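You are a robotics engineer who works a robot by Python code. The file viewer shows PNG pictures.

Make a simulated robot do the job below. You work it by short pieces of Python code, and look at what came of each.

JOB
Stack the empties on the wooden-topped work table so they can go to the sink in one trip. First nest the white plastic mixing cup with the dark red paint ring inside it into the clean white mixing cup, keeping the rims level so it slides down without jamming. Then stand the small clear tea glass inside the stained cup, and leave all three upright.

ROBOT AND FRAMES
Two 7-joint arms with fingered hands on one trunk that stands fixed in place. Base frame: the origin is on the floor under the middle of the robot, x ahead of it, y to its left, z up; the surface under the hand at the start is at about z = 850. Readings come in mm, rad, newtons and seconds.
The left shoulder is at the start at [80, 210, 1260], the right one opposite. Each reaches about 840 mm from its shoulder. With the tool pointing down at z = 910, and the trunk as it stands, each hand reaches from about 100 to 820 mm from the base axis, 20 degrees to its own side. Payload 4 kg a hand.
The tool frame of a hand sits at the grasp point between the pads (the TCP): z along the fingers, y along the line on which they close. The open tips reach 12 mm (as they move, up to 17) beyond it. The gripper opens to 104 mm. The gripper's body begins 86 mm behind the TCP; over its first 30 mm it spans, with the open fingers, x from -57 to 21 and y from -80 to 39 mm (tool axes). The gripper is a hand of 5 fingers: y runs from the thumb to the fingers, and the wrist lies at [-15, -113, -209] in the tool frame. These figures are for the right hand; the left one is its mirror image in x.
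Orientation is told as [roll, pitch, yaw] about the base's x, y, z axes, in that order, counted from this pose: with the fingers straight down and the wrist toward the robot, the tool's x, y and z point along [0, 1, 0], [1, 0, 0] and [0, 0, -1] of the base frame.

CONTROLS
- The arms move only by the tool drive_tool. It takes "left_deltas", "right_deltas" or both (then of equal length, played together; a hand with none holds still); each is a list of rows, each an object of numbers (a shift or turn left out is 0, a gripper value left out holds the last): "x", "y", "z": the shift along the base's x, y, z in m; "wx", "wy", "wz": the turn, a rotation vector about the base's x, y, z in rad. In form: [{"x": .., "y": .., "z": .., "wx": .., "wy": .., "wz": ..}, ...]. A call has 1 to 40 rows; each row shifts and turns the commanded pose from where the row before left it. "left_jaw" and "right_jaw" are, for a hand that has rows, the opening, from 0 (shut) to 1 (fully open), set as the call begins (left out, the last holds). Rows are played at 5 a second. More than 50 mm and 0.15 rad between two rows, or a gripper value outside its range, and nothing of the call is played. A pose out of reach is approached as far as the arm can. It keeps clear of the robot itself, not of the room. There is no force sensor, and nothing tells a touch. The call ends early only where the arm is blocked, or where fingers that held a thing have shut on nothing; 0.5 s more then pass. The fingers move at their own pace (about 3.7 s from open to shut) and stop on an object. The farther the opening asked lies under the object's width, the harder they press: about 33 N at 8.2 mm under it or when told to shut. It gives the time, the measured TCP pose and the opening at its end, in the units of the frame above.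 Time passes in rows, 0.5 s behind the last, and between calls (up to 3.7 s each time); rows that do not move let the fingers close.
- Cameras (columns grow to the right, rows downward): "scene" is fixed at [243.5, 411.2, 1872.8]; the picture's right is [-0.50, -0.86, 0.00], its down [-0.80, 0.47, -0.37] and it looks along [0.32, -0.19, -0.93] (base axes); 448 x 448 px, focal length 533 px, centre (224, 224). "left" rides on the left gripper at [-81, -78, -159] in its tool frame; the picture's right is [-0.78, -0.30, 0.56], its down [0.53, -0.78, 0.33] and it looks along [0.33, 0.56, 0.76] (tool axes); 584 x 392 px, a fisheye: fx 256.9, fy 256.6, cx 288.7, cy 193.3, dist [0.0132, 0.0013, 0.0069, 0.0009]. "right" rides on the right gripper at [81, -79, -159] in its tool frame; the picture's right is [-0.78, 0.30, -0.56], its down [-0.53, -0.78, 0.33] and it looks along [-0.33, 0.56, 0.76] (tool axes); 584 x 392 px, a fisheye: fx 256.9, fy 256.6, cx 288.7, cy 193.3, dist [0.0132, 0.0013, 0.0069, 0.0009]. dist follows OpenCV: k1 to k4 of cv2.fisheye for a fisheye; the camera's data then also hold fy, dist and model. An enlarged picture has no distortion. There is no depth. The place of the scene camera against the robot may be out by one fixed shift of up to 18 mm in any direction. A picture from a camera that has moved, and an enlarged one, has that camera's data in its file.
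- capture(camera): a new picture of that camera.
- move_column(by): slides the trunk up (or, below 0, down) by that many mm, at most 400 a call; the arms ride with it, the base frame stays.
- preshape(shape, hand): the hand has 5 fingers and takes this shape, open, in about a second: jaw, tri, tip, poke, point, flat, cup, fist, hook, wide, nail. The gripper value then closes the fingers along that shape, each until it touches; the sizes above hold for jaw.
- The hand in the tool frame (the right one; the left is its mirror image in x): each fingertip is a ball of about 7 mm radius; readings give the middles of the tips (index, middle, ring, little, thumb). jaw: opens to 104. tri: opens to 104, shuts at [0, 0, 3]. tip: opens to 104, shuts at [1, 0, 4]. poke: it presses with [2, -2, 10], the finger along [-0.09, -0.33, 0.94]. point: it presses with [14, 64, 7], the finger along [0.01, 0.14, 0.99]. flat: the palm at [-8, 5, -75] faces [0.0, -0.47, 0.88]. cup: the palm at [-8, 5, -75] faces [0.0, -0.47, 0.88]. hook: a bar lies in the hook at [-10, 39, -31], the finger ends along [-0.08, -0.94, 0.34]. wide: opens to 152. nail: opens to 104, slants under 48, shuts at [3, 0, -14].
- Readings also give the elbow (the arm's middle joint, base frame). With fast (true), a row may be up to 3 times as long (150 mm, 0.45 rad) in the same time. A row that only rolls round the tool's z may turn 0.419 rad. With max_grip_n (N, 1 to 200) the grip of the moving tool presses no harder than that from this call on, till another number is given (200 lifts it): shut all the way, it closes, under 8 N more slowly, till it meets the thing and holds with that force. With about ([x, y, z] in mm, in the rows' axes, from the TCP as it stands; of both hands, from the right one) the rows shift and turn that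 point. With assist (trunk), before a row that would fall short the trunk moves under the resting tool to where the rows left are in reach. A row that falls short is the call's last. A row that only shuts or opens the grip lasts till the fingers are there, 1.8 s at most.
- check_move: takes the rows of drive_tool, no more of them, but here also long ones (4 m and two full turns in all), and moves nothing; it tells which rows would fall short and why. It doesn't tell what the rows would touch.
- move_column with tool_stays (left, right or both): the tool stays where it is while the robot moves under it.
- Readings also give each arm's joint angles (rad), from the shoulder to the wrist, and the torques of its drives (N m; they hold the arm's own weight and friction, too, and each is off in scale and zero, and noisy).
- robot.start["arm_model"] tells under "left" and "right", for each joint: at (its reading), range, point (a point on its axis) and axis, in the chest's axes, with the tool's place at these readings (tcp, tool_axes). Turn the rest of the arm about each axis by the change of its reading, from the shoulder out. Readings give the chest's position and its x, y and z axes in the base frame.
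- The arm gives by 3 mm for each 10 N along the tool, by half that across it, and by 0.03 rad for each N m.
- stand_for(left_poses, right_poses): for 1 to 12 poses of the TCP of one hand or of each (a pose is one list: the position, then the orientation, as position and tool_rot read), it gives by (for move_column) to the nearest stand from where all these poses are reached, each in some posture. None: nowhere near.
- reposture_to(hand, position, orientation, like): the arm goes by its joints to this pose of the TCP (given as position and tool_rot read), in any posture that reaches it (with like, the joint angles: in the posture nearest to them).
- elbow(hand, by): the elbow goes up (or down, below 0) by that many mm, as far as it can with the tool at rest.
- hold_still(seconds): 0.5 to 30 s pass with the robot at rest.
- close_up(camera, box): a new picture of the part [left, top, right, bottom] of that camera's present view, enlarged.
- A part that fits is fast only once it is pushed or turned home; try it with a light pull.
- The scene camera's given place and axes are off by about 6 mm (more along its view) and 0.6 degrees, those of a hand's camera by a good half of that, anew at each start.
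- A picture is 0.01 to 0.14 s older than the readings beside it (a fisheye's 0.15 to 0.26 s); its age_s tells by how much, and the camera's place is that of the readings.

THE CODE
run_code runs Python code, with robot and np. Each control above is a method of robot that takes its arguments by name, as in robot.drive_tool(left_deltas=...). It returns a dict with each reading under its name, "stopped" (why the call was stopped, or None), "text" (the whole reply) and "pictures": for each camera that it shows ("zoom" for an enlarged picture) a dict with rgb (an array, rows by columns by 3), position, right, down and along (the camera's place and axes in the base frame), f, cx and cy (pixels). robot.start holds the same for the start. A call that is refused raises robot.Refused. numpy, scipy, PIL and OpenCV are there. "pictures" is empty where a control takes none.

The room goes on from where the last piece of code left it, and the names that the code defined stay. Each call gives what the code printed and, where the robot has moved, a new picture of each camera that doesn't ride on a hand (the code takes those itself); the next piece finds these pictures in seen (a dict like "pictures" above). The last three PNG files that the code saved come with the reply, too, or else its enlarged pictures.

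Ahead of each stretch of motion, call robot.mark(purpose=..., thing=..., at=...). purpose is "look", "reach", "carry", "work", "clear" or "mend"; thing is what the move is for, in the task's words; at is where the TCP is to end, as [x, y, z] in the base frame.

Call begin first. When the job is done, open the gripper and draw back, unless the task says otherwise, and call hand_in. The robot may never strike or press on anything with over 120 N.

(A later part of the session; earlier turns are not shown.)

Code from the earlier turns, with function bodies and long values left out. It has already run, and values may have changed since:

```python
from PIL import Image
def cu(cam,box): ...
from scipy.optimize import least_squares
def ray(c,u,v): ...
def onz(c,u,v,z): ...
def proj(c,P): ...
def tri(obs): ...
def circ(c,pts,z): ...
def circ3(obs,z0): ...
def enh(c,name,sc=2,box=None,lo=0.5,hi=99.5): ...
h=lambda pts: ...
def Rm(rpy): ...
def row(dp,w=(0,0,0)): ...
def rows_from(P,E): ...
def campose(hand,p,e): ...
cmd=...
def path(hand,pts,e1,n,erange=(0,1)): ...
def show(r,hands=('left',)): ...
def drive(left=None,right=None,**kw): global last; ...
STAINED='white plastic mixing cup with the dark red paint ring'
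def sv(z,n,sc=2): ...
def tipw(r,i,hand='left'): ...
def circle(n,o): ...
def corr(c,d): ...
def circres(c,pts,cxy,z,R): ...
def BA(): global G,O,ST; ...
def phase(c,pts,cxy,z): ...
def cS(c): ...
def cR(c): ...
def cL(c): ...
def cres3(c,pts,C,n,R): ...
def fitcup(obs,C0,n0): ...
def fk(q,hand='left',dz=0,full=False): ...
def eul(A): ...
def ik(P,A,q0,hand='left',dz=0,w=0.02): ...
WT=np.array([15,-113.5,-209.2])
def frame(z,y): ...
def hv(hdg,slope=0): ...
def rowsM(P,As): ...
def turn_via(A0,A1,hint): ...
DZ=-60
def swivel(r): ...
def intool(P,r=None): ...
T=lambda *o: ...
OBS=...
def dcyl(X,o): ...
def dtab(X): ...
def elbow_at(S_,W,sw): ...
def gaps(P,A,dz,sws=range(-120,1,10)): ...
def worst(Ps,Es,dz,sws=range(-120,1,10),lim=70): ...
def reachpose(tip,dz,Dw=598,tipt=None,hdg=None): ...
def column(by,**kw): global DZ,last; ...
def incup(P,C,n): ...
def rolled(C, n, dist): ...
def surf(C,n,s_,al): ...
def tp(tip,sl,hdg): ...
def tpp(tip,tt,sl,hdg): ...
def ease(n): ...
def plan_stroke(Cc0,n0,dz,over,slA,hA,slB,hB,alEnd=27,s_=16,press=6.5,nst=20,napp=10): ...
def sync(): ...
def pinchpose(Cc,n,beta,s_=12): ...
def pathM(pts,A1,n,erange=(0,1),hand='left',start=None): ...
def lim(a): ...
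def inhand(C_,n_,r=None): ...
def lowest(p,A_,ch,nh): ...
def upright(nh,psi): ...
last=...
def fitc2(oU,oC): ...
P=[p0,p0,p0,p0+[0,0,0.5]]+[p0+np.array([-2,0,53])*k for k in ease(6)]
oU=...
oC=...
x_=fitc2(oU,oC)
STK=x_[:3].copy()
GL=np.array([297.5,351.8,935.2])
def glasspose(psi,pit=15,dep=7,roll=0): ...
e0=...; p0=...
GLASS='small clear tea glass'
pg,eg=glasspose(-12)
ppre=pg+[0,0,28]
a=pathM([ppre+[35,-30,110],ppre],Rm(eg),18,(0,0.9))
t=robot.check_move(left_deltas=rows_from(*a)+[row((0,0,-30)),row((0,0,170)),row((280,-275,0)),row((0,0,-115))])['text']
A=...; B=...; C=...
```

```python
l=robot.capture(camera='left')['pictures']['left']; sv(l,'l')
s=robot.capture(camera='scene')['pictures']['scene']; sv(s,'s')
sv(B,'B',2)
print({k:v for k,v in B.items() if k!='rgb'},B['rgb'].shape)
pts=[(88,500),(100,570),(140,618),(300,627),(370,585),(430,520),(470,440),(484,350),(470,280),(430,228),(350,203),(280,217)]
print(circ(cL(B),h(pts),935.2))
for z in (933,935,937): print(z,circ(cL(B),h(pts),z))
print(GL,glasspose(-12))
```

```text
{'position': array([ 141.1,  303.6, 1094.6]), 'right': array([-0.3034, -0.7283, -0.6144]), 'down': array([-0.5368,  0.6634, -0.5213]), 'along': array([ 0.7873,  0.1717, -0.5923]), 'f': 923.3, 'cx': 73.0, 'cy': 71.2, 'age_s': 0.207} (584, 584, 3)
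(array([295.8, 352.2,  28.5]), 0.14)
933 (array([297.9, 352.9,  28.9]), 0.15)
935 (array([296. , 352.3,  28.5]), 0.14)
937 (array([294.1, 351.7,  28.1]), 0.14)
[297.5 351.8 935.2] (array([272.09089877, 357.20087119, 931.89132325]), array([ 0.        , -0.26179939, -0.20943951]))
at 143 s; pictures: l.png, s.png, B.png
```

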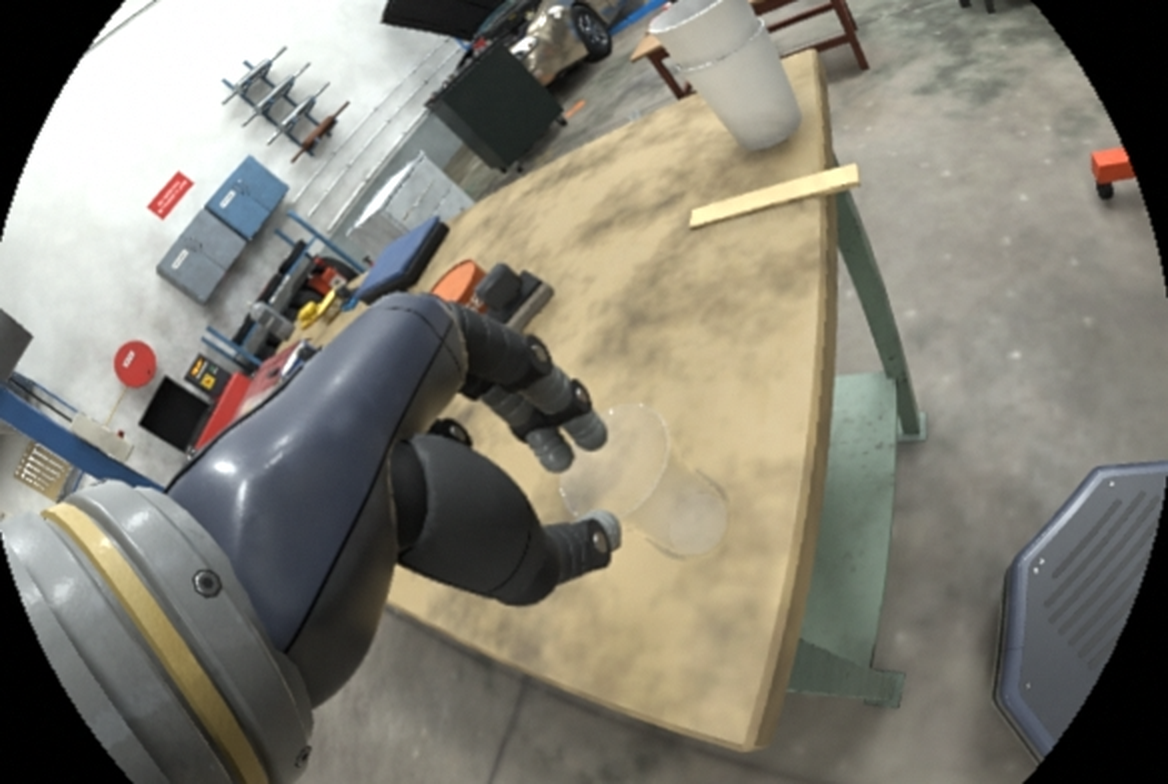

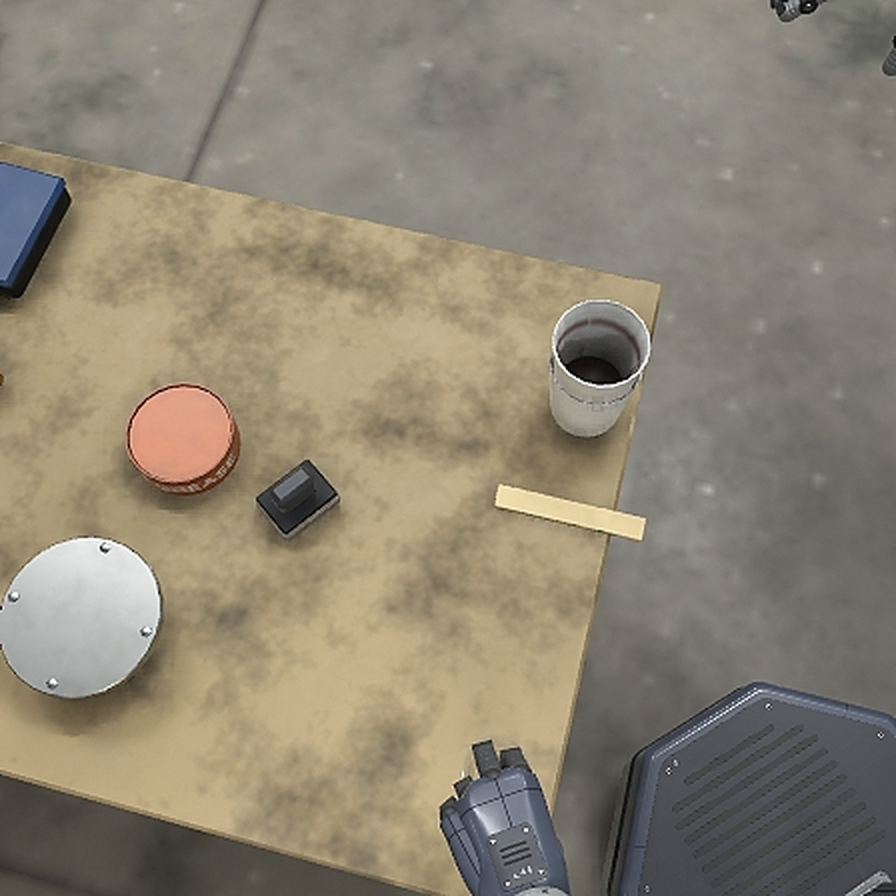

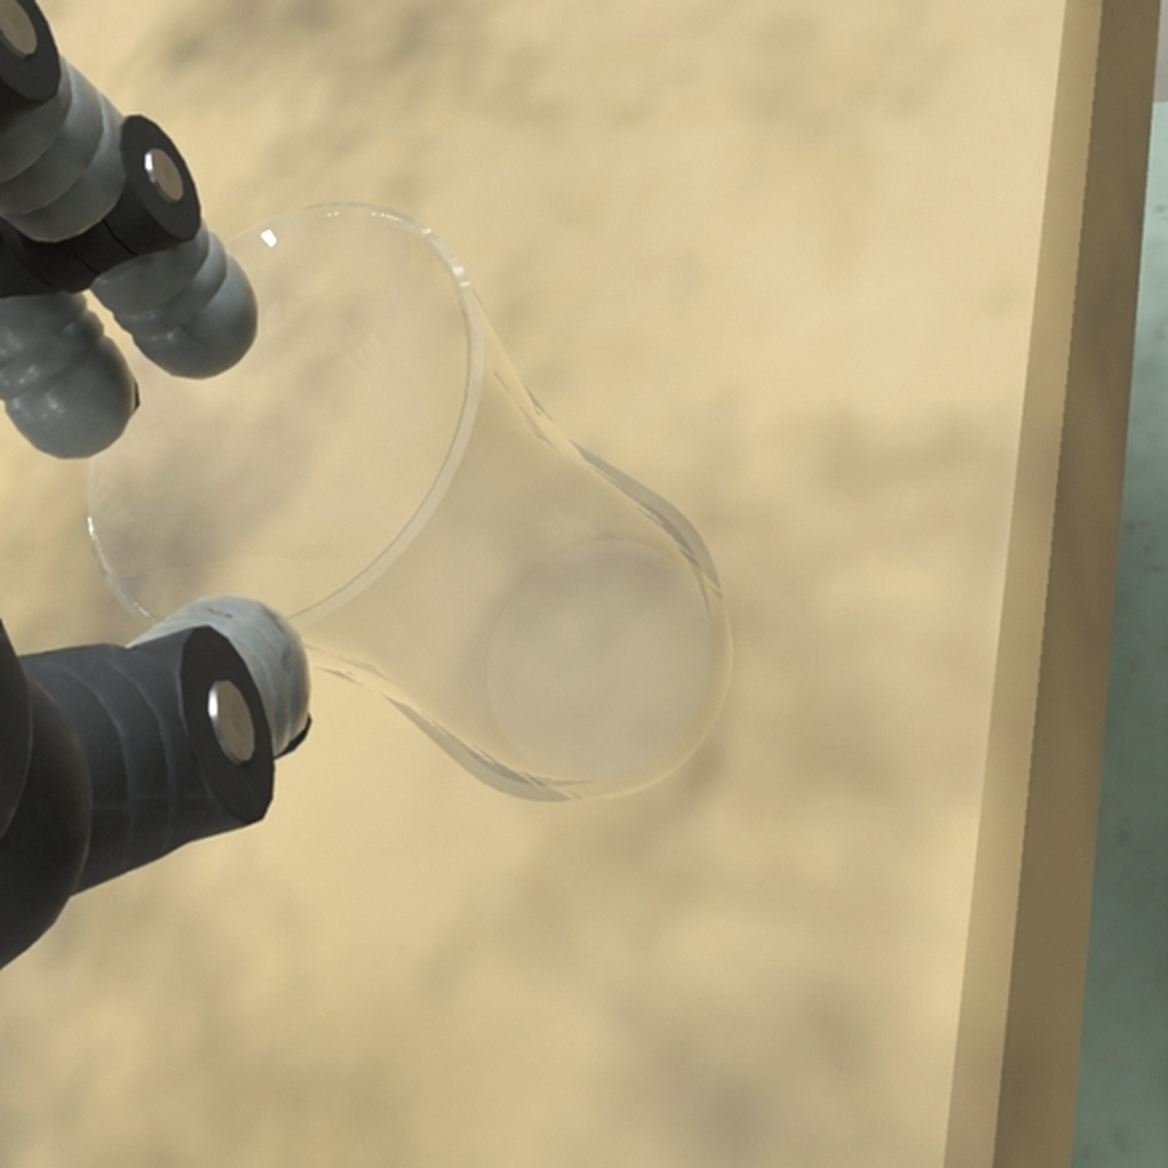

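```python
GL=np.array([297.0,352.5,934.3])
pg,eg=glasspose(-12,dep=8)
d=pg-np.array(last['left_position']); print(d)
robot.mark(purpose='reach',thing=GLASS,at=[float(x) for x in pg.round()])
r=drive(path('left',[cmd['left'][0]+d],None,6))
p,e=cmd['left']
r=drive(([p]*4,[e]*4),left_jaw=0.0,max_grip_n=10)
B=cu('left',[250,170,410,330]); sv(B,'B',2)
```

```text
[  0.39630977  -0.44279026 -32.40867675]
t 144.6 stopped None
  left position [272.0, 358.0, 928.8]
  left tool_rot [0.0, -0.26, -0.215]
  left gripper_width 20.4
  left fingertips [[-9.1, 18.1, 4.0], [8.2, 18.0, 4.0], [24.5, -6.8, -55.7], [35.9, -7.9, -62.2], [1.2, -19.1, 2.4]]
  left joint angles [0.609, -0.33, 0.538, 1.616, 1.114, -1.274, -1.642]
  left joint torques [-0.27, 0.6, -0.23, 6.0, 0.98, -0.04, -0.07]
  left elbow [-5.5, 138.4, 1147.5]
  chest [3.5, 0.2, 1429.7]
t 146.5 stopped None
  left position [271.7, 357.8, 929.2]
  left tool_rot [0.0, -0.26, -0.215]
  left gripper_width 0.8
  left fingertips [[-9.0, 4.7, 4.5], [9.0, 6.0, 4.2], [23.3, -7.0, -63.4], [36.5, -7.1, -67.6], [0.2, -11.3, 3.1]]
  left joint angles [0.609, -0.332, 0.538, 1.62, 1.114, -1.272, -1.642]
  left joint torques [-0.18, 0.51, -0.1, 6.38, 0.93, -0.04, 0.0]
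  left elbow [-6.2, 134.5, 1153.9]
  chest [3.4, 0.2, 1429.7]
at 147 s; pictures: scene, B.png
```

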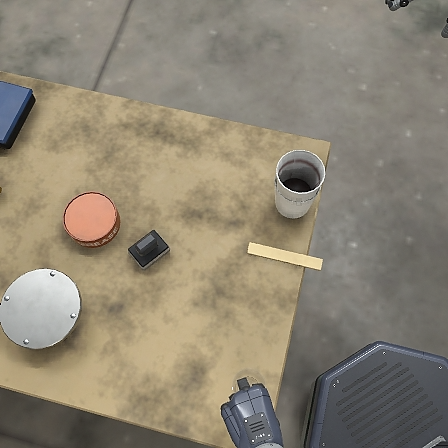

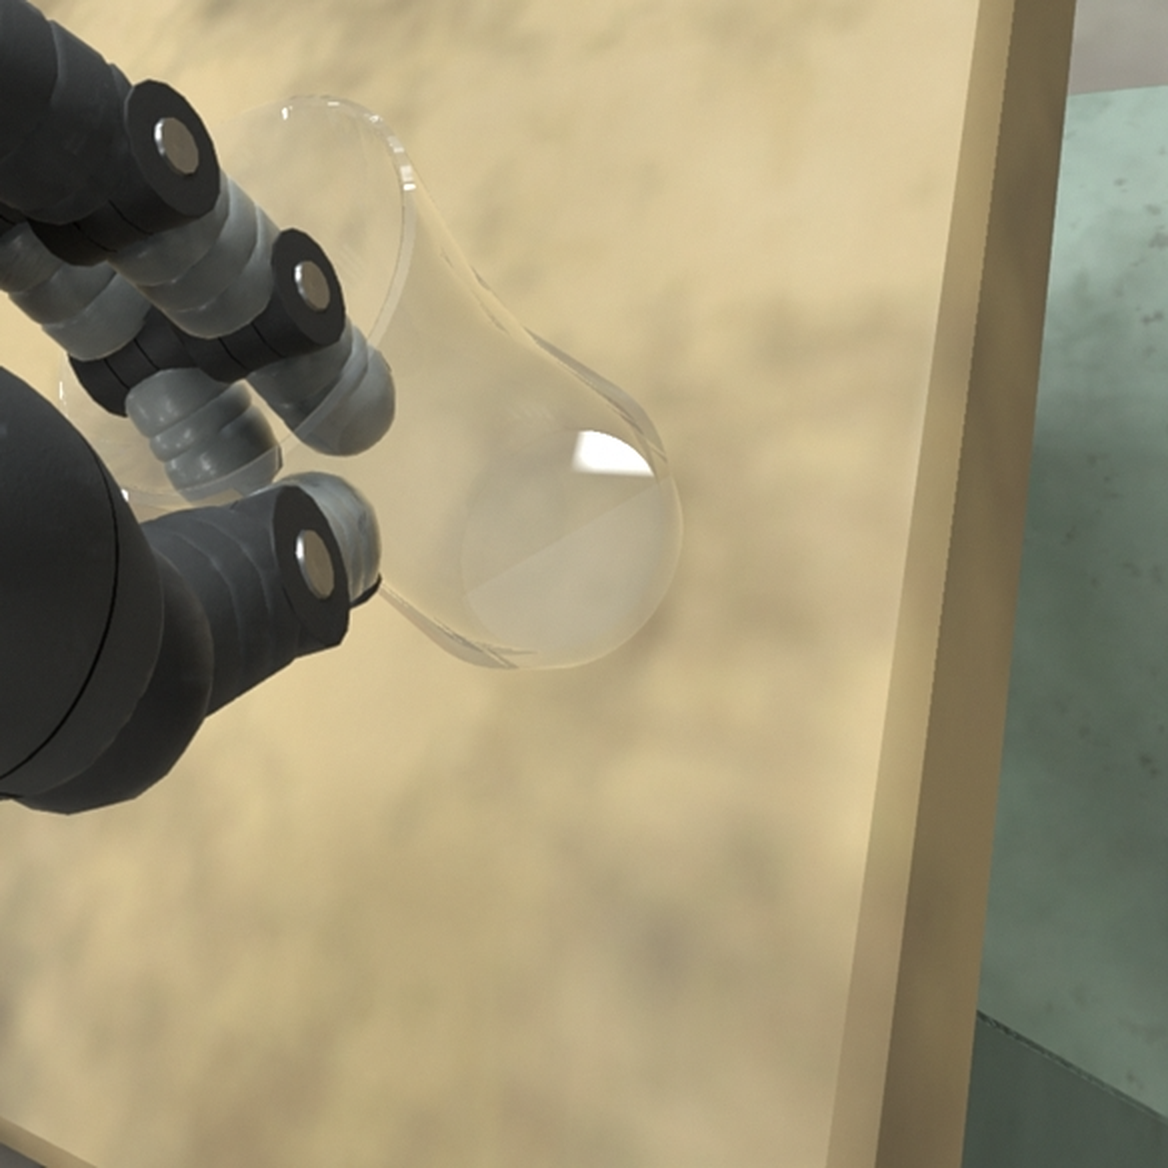

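```python
B0=B; r0=last
robot.mark(purpose='carry',thing=GLASS,at=[548,82,985])
r=drive(path('left',[cmd['left'][0]+[0,0,14]],None,4))
B=cu('left',[250,170,410,330]); sv(B,'B',2)
```

```text
t 147.7 stopped None
  left position [272.2, 356.4, 943.0]
  left tool_rot [0.0, -0.26, -0.215]
  left gripper_width 0.9
  left fingertips [[-9.0, 4.7, 4.5], [9.0, 6.0, 4.2], [24.5, -5.3, -64.6], [37.2, -4.9, -69.9], [0.2, -11.3, 3.1]]
  left joint angles [0.609, -0.342, 0.539, 1.674, 1.107, -1.295, -1.6]
  left joint torques [-0.58, 0.59, -0.38, 6.6, 1.1, -0.07, -0.02]
  left elbow [-10.0, 135.9, 1151.3]
  chest [3.5, 0.3, 1429.7]
at 148 s; pictures: scene, B.png
```

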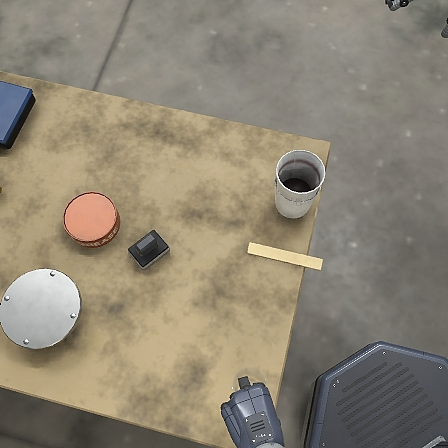

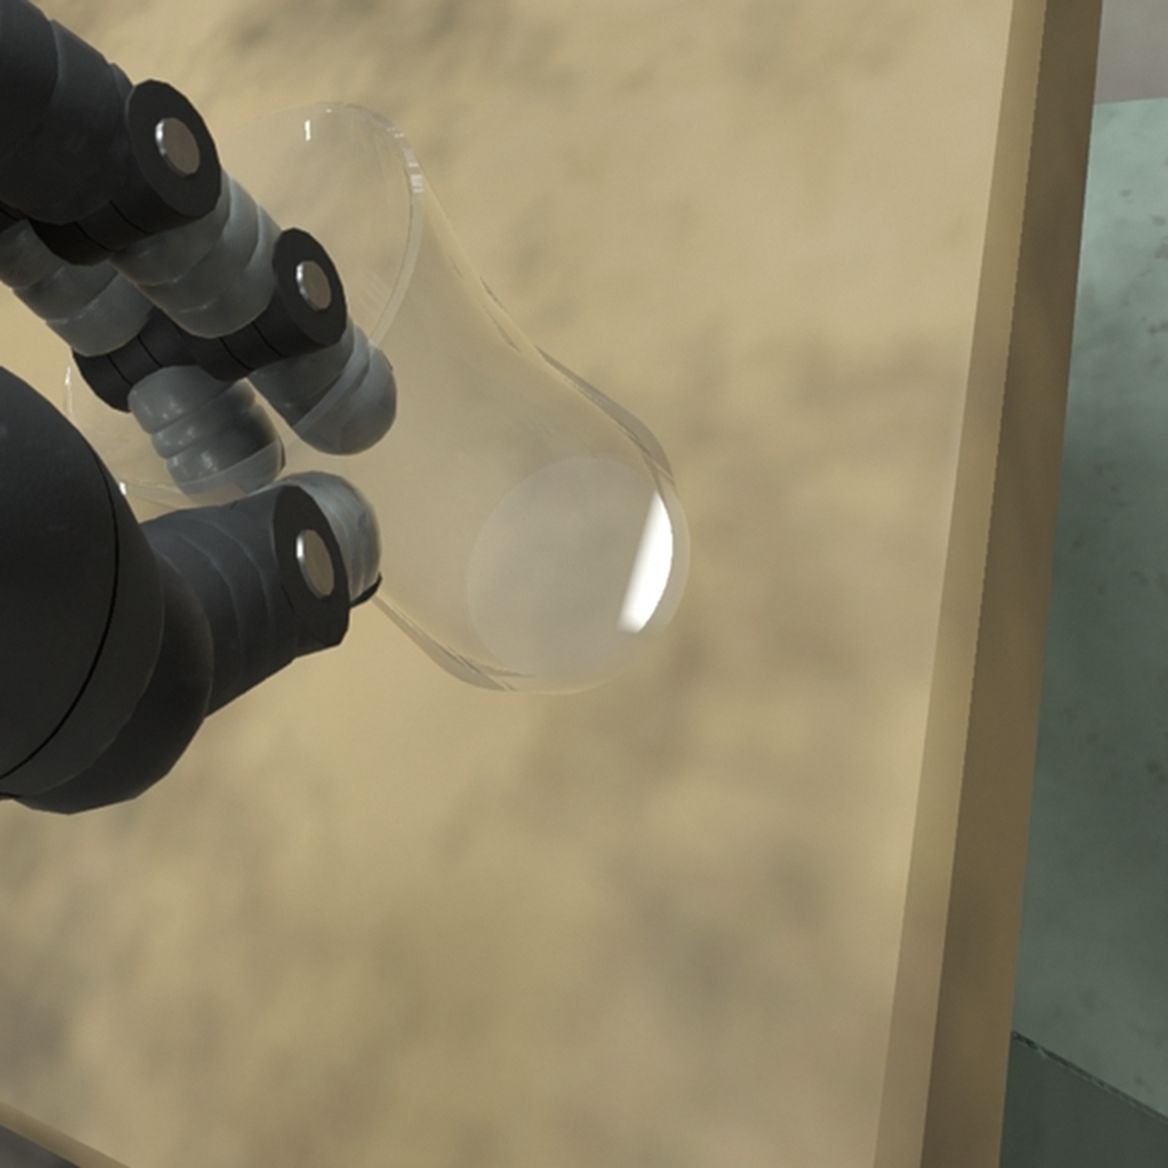

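```python
B1=B
B=cu('left',[250,170,410,330]); sv(B,'B',2)
def fitglass(c,rim,flo,p0,hf=None,R=28.9,Rf=18.3):
    def mk(p):
        n=np.array([p[3],p[4],1.]);n/=np.linalg.norm(n);return p[:3],n
    def f(p):
        C_,n=mk(p);H=p[5] if hf is None else hf
        return np.r_[cres3(c,rim,C_,n,R),cres3(c,flo,C_-H*n,n,Rf),1e-3*(p[5]-80)]
    o=least_squares(f,[*p0,0,0,80],diff_step=None,x_scale=[1,1,1,.02,.02,1])
    return mk(o.x)+(o.x[5],o.fun.std())
rim0=[(60,400),(75,450),(122,503),(300,440),(385,335),(410,255),(414,180),(400,130),(360,100),(320,95),(260,106)]
fl0=[(462,545),(490,470),(540,437),(590,430),(635,448),(662,500),(650,580),(560,652),(480,615)]
print(fitglass(cL(B0),h(rim0),h(fl0),GL))
rim1=[(66,400),(80,450),(122,500),(302,442),(388,335),(415,260),(424,190),(408,138),(370,110),(325,102),(260,116)]
fl1=[(468,575),(492,503),(540,467),(595,457),(645,476),(672,540),(655,610),(570,678),(490,645)]
Cg,ng,hf,sd=fitglass(cL(B1),h(rim1),h(fl1),GL+[0,0,14]);print(Cg,ng,hf,sd,inhand(Cg,ng))
```

```text
(array([295.21618868, 353.95094021, 933.70432328]), array([8.94454362e-03, 1.86827462e-04, 9.99959979e-01]), np.float64(82.13951643751827), np.float64(0.32623224859462463))
[297.07074965 352.4474914  947.23159562] [ 0.03680641 -0.02510515  0.99900702] 84.43718539623673 0.3287362122458794 (array([ 1.44460288, 25.38425103,  2.37399155]), array([-0.01667459,  0.29675178, -0.95480906]))
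at 148 s; pictures: B.png
```

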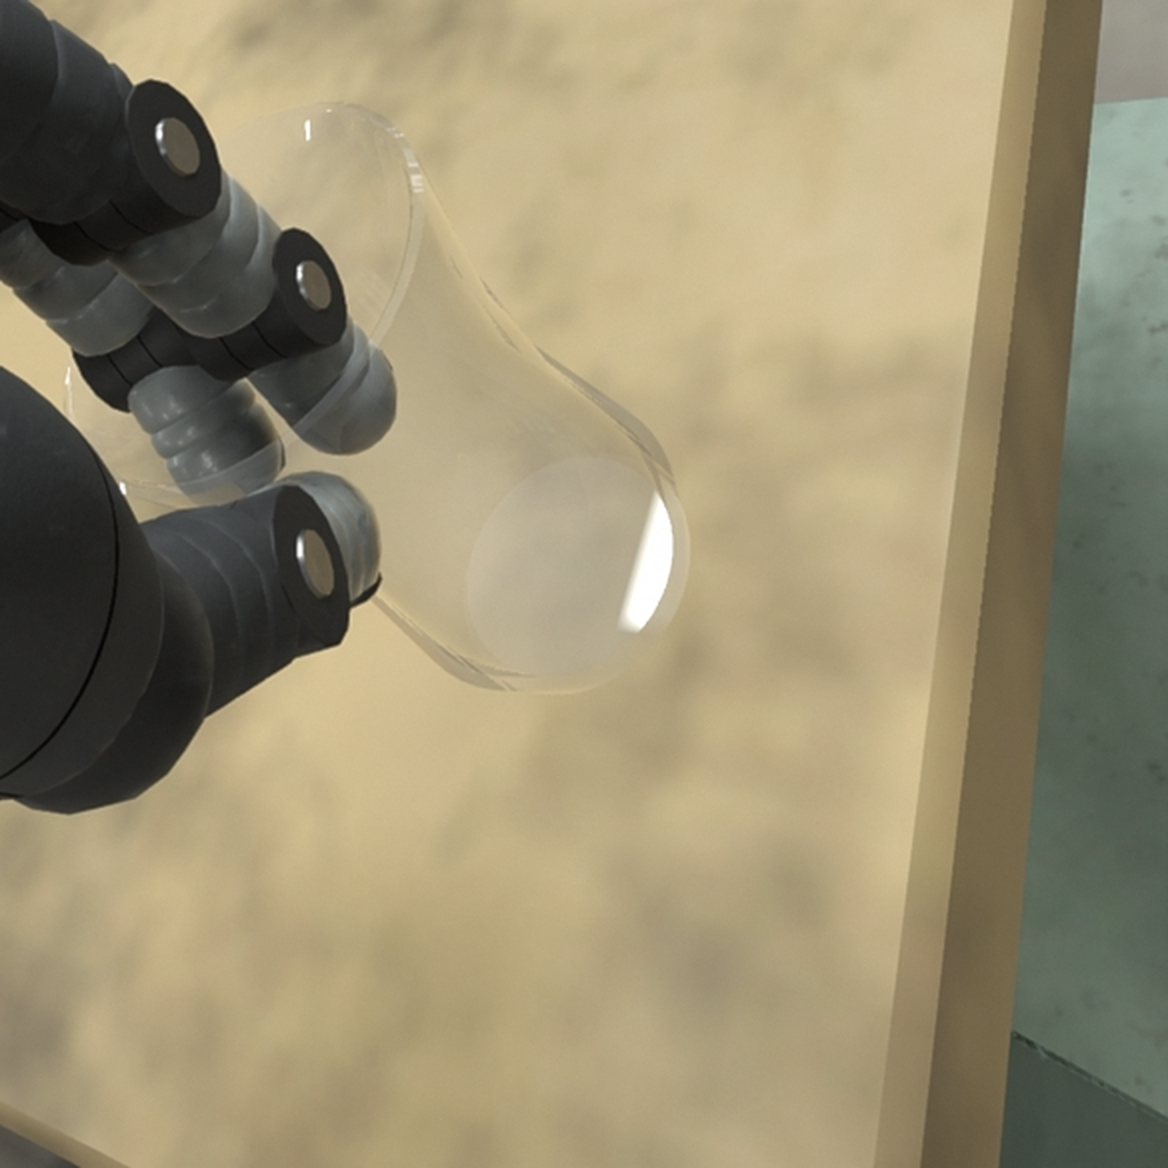

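```python
Ch,nh=inhand(Cg,ng)
psi=-14; e1=np.array([0,-np.radians(5),np.radians(psi)])
ph=np.array([*(np.array(STK)-15.5*hv(psi))[:2],1096.])
ph-= Rm(e1)[:,0]*1.4
a=path('left',[(282,352,985),(420,255,1085),(515,122,1116),ph],e1,22,(0.05,0.9))
print(lim(a),ph)
for P,E in zip(*a):
    c=P+Rm(E)@Ch; b=c-84.5*Rm(E)@nh
    print(P.round(),b.round(),round(np.linalg.norm(b[:2]-np.array(STK)[:2])))
print(robot.check_move(left_deltas=rows_from(*a))['text'])
print(worst(*a,DZ))
```

```text
(np.float64(32.1), np.float64(0.019)) [ 548.84038157   80.78571491 1096.        ]
[272. 357. 941.] [294. 355. 861.] 386
[273. 356. 944.] [295. 355. 864.] 386
[275. 355. 950.] [297. 354. 870.] 384
[279. 353. 960.] [301. 351. 880.] 379
[287. 348. 973.] [308. 346. 893.] 371
[297. 341. 987.] [319. 339. 907.] 358
[ 311.  331. 1002.] [332. 330. 922.] 342
[ 328.  319. 1017.] [348. 318. 937.] 323
[ 348.  306. 1033.] [367. 304. 952.] 300
[ 369.  290. 1048.] [386. 289. 966.] 276
[ 391.  273. 1062.] [407. 272. 980.] 250
[ 412.  253. 1075.] [427. 252. 993.] 222
[ 433.  231. 1086.] [ 446.  231. 1004.] 193
[ 453.  208. 1095.] [ 464.  208. 1013.] 164
[ 470.  185. 1101.] [ 481.  185. 1019.] 135
[ 487.  162. 1105.] [ 496.  163. 1023.] 108
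[ 502.  141. 1107.] [ 511.  142. 1025.] 83
[ 516.  123. 1107.] [ 524.  124. 1024.] 61
[ 527.  108. 1105.] [ 535.  109. 1022.] 42
[ 537.   96. 1102.] [ 545.   97. 1019.] 27
[ 543.   87. 1099.] [ 551.   88. 1016.] 16
[ 547.   82. 1097.] [ 555.   83. 1014.] 10
[ 549.   81. 1096.] [ 557.   82. 1013.] 8
every row is in reach
left fingertips at the last pose, as now bent (base frame): [[552.0, 71.0, 1094.0], [557.0, 89.0, 1094.0], [545.0, 108.0, 1162.0], [547.0, 120.0, 1167.0], [539.0, 84.0, 1093.0]]
{'hand-glass': (59, 0)}
at 148 s; pictures: scene
```

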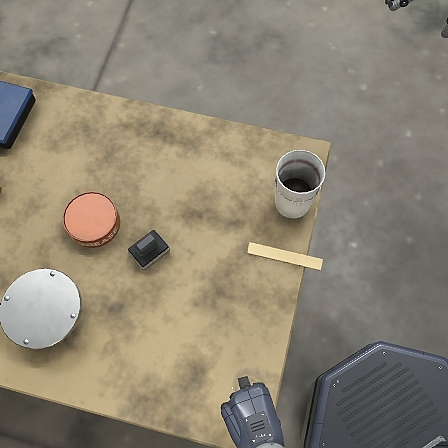

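```python
robot.mark(purpose='carry',thing=GLASS,at=[549,81,985])
r=drive(a)
B=cu('left',[250,170,410,330]); sv(B,'B',2)
rr=robot.capture(camera='right')['pictures']['right']; sv(rr,'r')
print(proj(cR(rr),[STK,np.array(r['left_position'])]))
```

```text
t 152.4 stopped None
  left position [548.8, 81.8, 1097.2]
  left tool_rot [0.006, -0.09, -0.246]
  left gripper_width 0.9
  left fingertips [[-9.0, 4.7, 4.5], [9.0, 6.0, 4.2], [24.5, -5.3, -64.6], [37.2, -4.9, -69.9], [0.2, -11.3, 3.1]]
  left joint angles [-0.014, 0.387, -0.284, 1.66, 0.054, -1.295, 0.079]
  left joint torques [-0.59, 8.86, -0.15, 6.33, -0.25, 1.08, 0.0]
  left elbow [179.4, 213.9, 1146.0]
  chest [5.1, -0.6, 1431.3]
[[145.26018703 201.56057987]
 [146.17494517 147.73453577]]
at 152 s; pictures: scene, B.png, r.png
```

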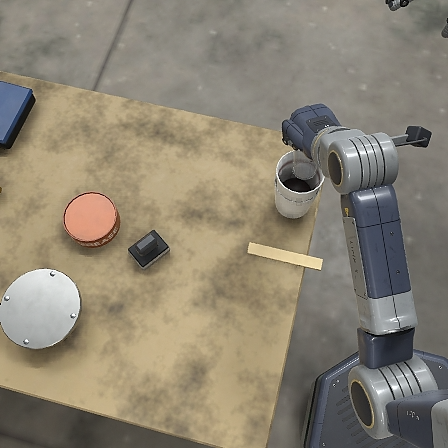

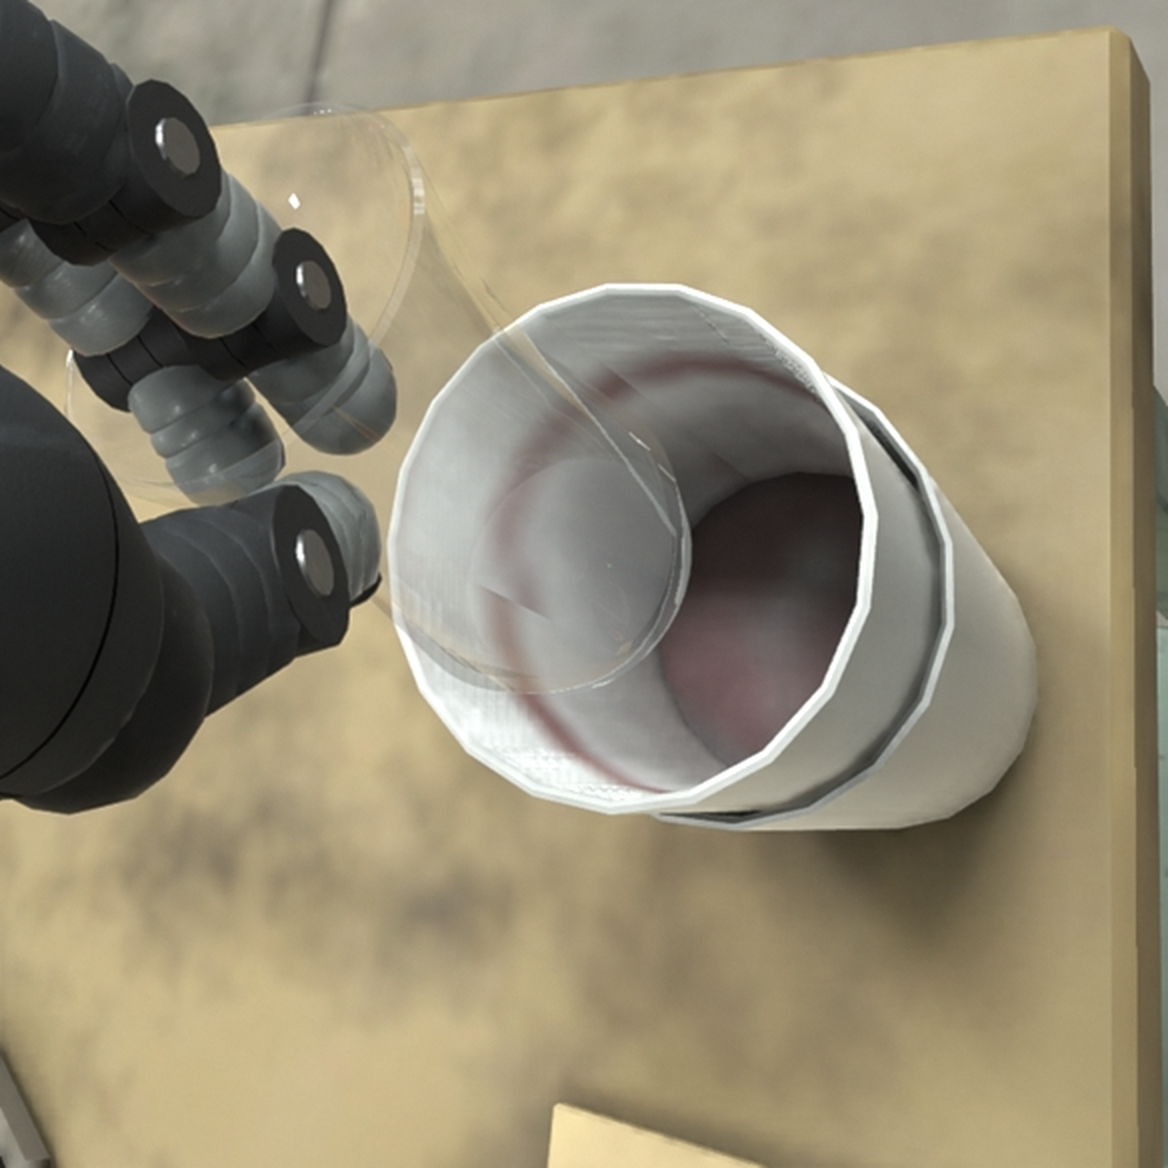

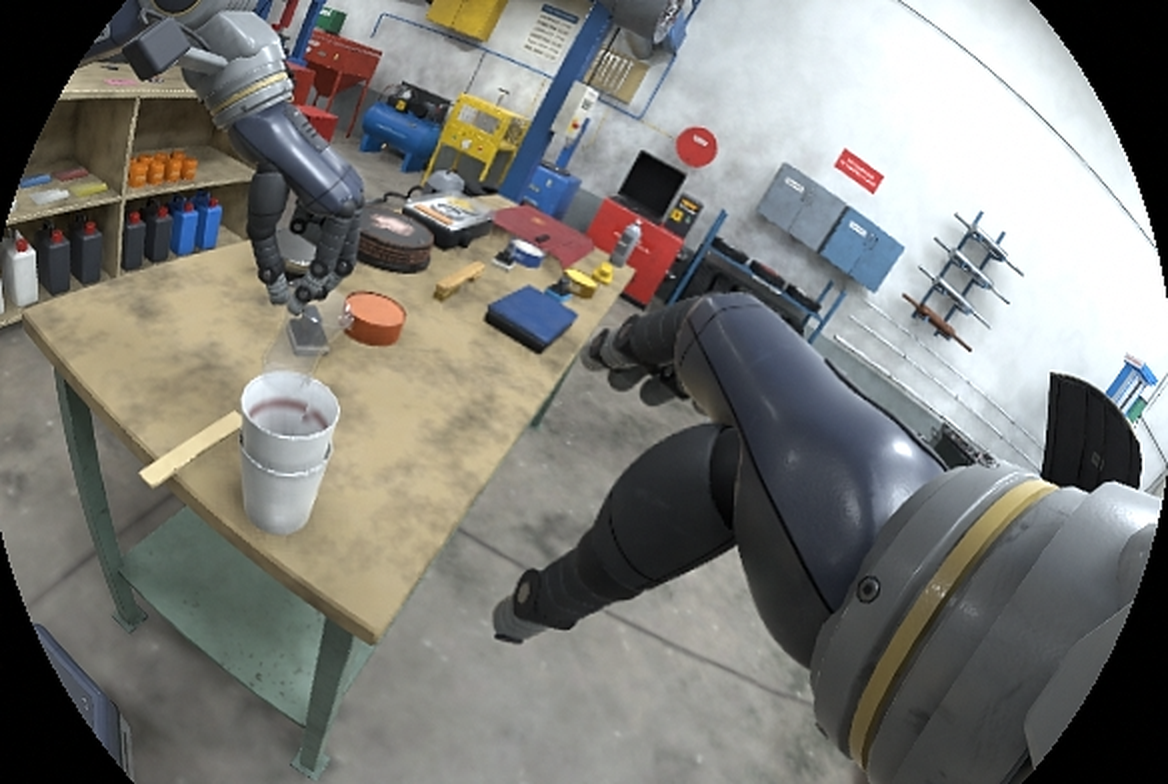

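```python
A=cu('right',[90,110,210,230]); sv(A,'A',2); print(A['rgb'].shape)
rimo=[(388,545),(398,470),(430,402),(540,303),(608,284),(682,284),(752,310),(815,362),(860,432),(878,517),(870,605),(833,695),(773,762),(692,806),(610,814),(530,795),(462,750),(418,695),(394,622)]
print(circ(cL(B),h(rimo),993.8),circ(cL(B),h(rimo),992))
```

```text
(584, 584, 3)
(array([564.8,  76.5,  44.9]), 0.26) (array([565.7,  76.9,  45.2]), 0.26)
at 152 s; pictures: A.png
```

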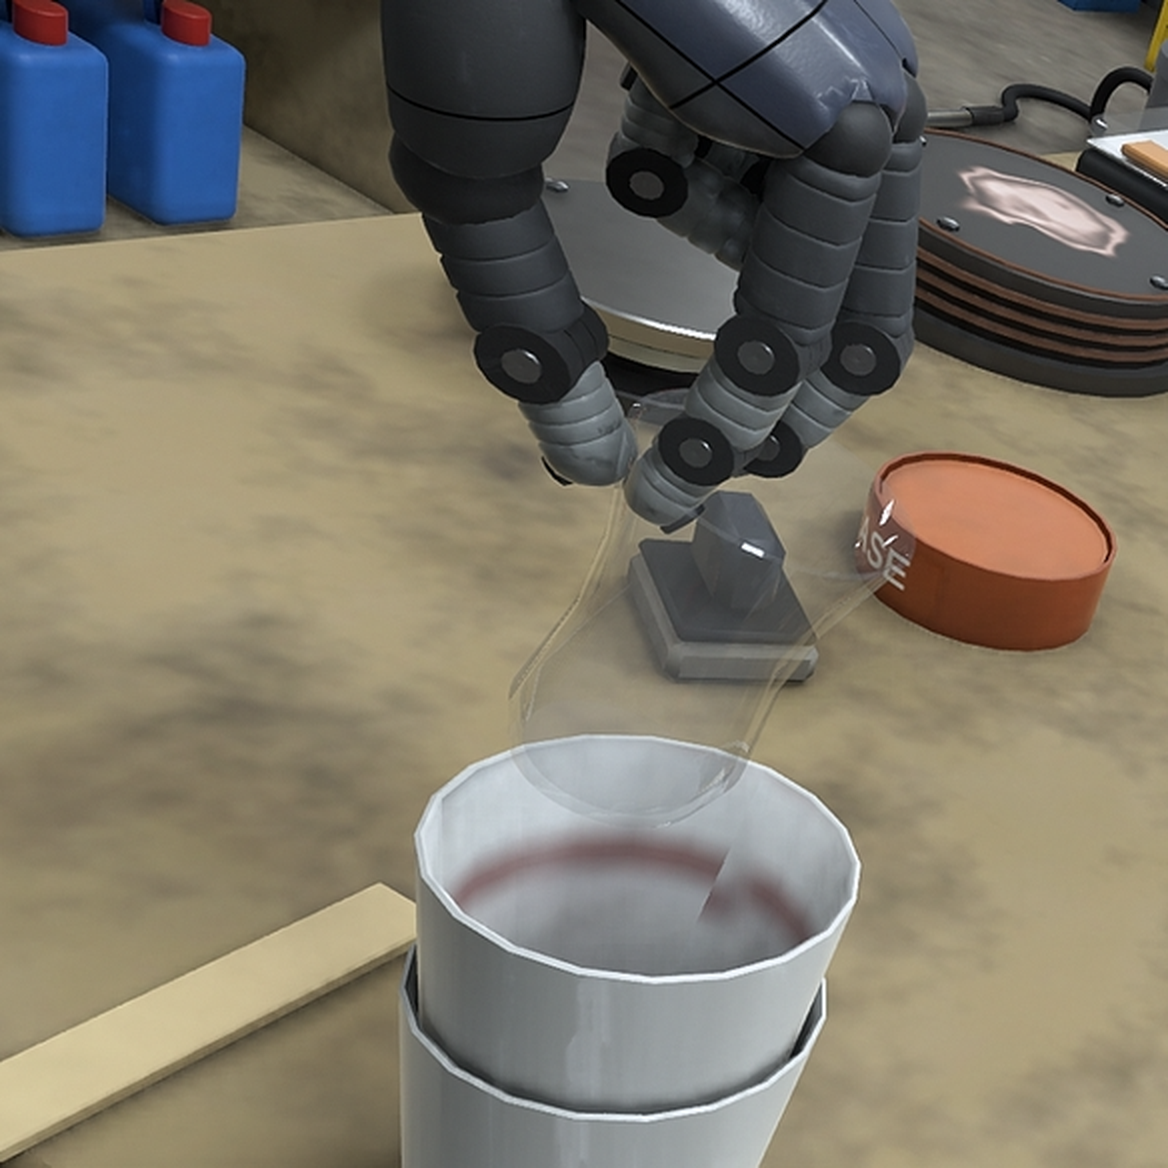

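```python
cA,cB=cR(A),cL(B)
P,e=T((cA,521,365),(cB,316,562));print('thumb pin',intool(P),e)
P,e=T((cA,696,451),(cB,314,284));print('idx dip pin',intool(P),e)
P,e=T((cA,755,358),(cB,179,144));print('idx pip pin',intool(P),e)
print('tips in A',(proj(cA,[tipw(last,i) for i in (0,1,4)])*2).round(),'in B',(proj(cB,[tipw(last,i) for i in (0,1,4)])*2).round())
def onx(c,u,v,x=0):
    A_=Rm(last['left_tool_rot']);d=ray(c,u/2,v/2);p0=np.array(last['left_position'])+A_[:,0]*x
    return c['position']+d*((p0-c['position'])@A_[:,0])/(d@A_[:,0])
for nm,uv in dict(tip=(595,450),nail1=(562,484),nail2=(543,460),a=(527,420),b=(478,333),c=(458,300),d=(425,220),inn=(607,340),inn2=(573,280),inn3=(633,440),grim=(910,545),grim0=(637,405),belly0=(510,705),belly1=(748,765)).items():
    print(nm,intool(onx(cA,*uv)))
rimA=[(415,835),(432,797),(470,765),(525,744),(590,735),(660,737),(728,750),(790,777),(835,817),(859,865),(853,905),(820,945),(765,972),(650,984),(575,975),(505,950),(450,912),(420,870)]
print(circ(cA,h(rimA),993.8),circ3([(cA,h(rimA)),(cB,h(rimo))],993))
# overlay glass model
from PIL import ImageDraw
def ring(C_,n,R,k=60):
    t=np.linspace(0,2*np.pi,k);e1=np.cross(n,[1,0,0]);e1/=np.linalg.norm(e1);e2=np.cross(n,e1);return C_+R*(np.outer(np.cos(t),e1)+np.outer(np.sin(t),e2))
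def over(pic,c,rings,name):
    im=Image.fromarray(pic['rgb']).resize((pic['rgb'].shape[1]*2,pic['rgb'].shape[0]*2),Image.LANCZOS);d=ImageDraw.Draw(im)
    for R_ in rings:
        for u,v in proj(c,R_)*2: d.ellipse([u-1.2,v-1.2,u+1.2,v+1.2],fill=(255,0,0))
    im.save(name+'.png')
A_=Rm(last['left_tool_rot']);Cw=last['left_position']+A_@Ch;nw=A_@nh
over(A,cA,[ring(Cw,nw,28.9),ring(Cw-72.5*nw,nw,24),ring(Cw-84.5*nw,nw,19)],'A')
```

```text
thumb pin [ -9.9 -19.8 -17.6] [0.2, 0.2]
idx dip pin [-17.8  11.  -11.8] [0.3, 0.3]
idx pip pin [-19.6  19.7 -35.2] [0.1, 0.1]
tips in A [[662. 496.]
 [690. 457.]
 [582. 450.]] in B [[343. 400.]
 [222. 460.]
 [318. 556.]]
tip [ 0.  -9.1  2.4]
nail1 [  0.  -14.5  11.7]
nail2 [  0.  -17.9   7.1]
a [  0.  -20.8  -1. ]
b [ -0.  -29.1 -17.3]
c [  0.  -32.3 -23.1]
d [  0.  -37.5 -37.3]
inn [  0.   -8.1 -22.2]
inn2 [  0.  -14.1 -32.8]
inn3 [ 0.  -2.6 -1.7]
grim [ 0.  50.2  9.1]
grim0 [ 0.  -2.4 -9.7]
belly0 [  0.  -22.3  69. ]
belly1 [ 0.  24.3 75.4]
(array([564.6,  78. ,  44.7]), 0.31) (array([564.2,  76.3, 995.3,  44.5]), 0.3)
at 152 s; pictures: A.png
```

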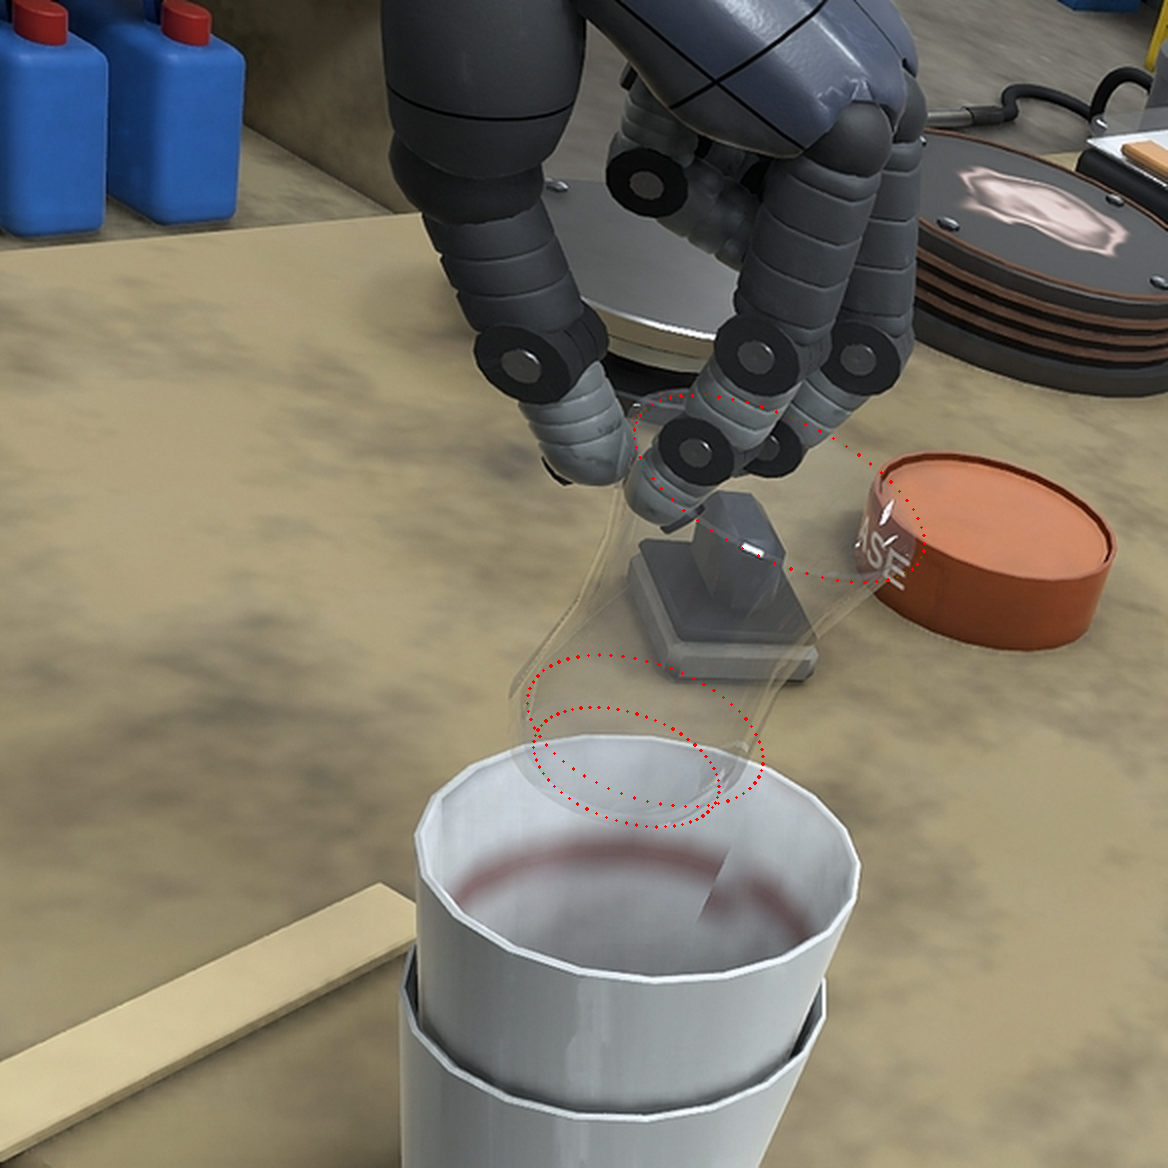

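```python
A2=cu('right',[122,138,186,202]); sv(A2,'A2',2)
```

```text
at 152 s; pictures: A2.png
```

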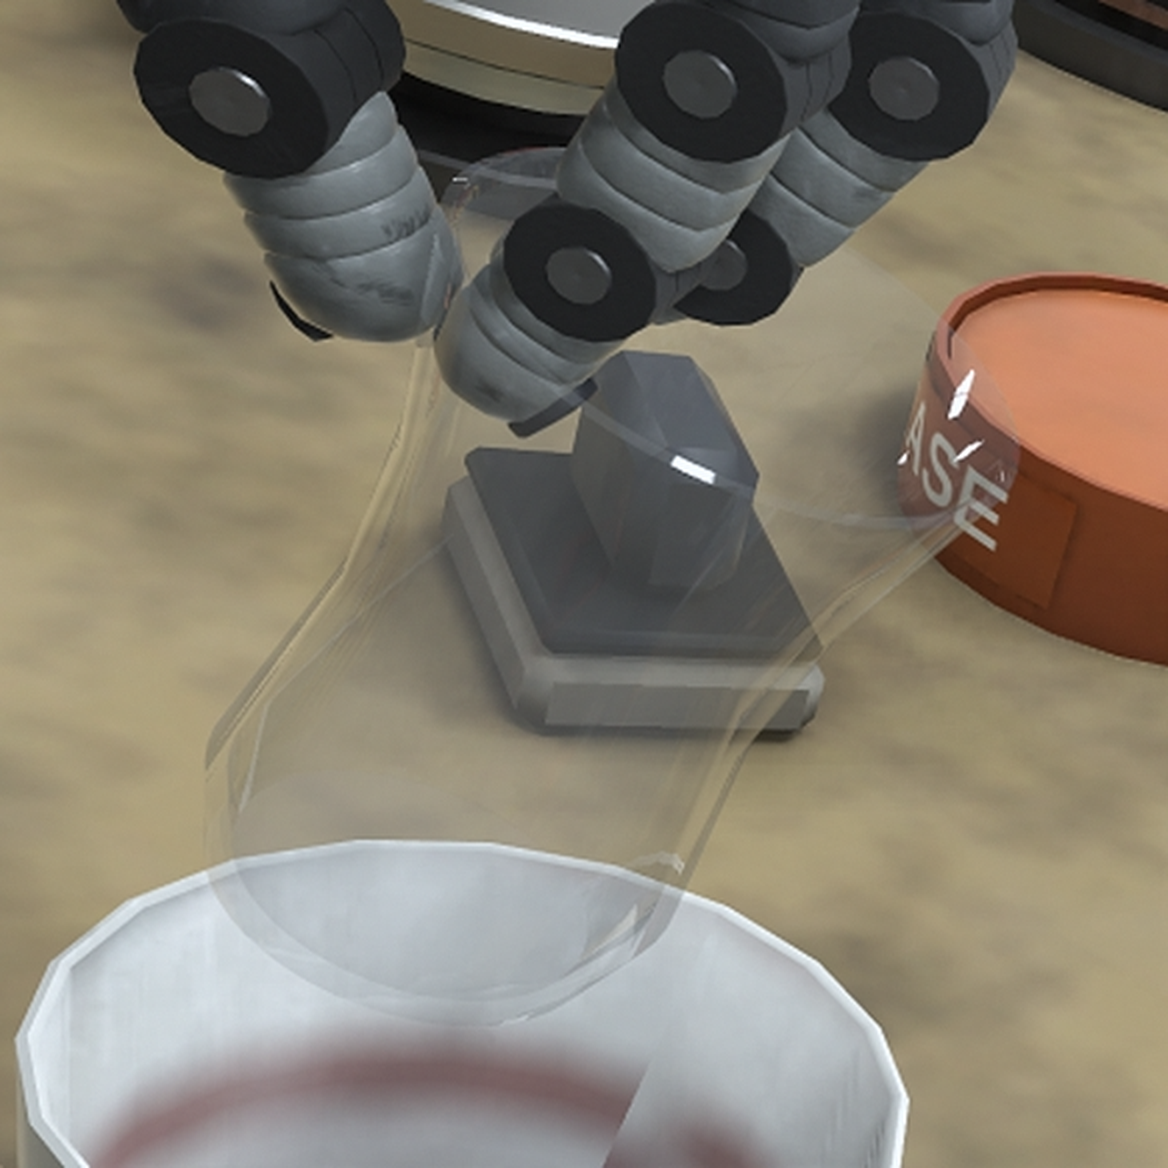

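```python
cA2=cR(A2)
rA=[(448,200),(470,165),(520,149),(860,257),(930,308),(990,380),(1018,450),(1000,500),(900,530),(800,515),(700,481),(610,432)]
fA=[(240,870),(280,935),(350,980),(450,1002),(540,992),(600,958)]
def mk(p):
    n=np.array([p[3],p[4],1.]);n/=np.linalg.norm(n);return p[:3],n
def f(p):
    C_,n=mk(p)
    return np.r_[cres3(cB,h(rim1),C_,n,p[6]),cres3(cA2,h(rA),C_,n,p[6]),cres3(cB,h(fl1),C_-p[5]*n,n,p[7]),
      cres3(cA2,h([(205,790),(680,900)]),C_-72.5*n,n,p[8]),cres3(cB,h([(690,560),(660,640),(570,692)]),C_-72.5*n,n,p[8])*0.1]
o=least_squares(f,[*Cw,nw[0]/nw[2],nw[1]/nw[2],82,28.9,18.3,24],x_scale=[1,1,1,.02,.02,1,1,1,1]);Cw2,nw2=mk(o.x)
print(o.x.round(2),o.fun.std(),inhand(Cw2,nw2),np.degrees(np.arccos(nw2[2])))
over(A2,cA2,[ring(Cw2,nw2,o.x[6]),ring(Cw2-72.5*nw2,nw2,o.x[8]),ring(Cw2-84.5*nw2,nw2,19)],'A2')
over(B,cB,[ring(Cw2,nw2,o.x[6]),ring(Cw2-72.5*nw2,nw2,o.x[8]),ring(Cw2-84.5*nw2,nw2,19)],'B')
```

```text
[ 5.71240e+02  7.40800e+01  1.09907e+03  2.20000e-01 -7.00000e-02
  8.24200e+01  2.87800e+01  1.80300e+01  2.39700e+01] 0.3374003242646899 (array([-2.024216  , 23.71968722,  0.24894761]), array([-0.00787975,  0.30924525, -0.95094968])) 12.881993117117801
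at 152 s; pictures: A2.png, B.png
```

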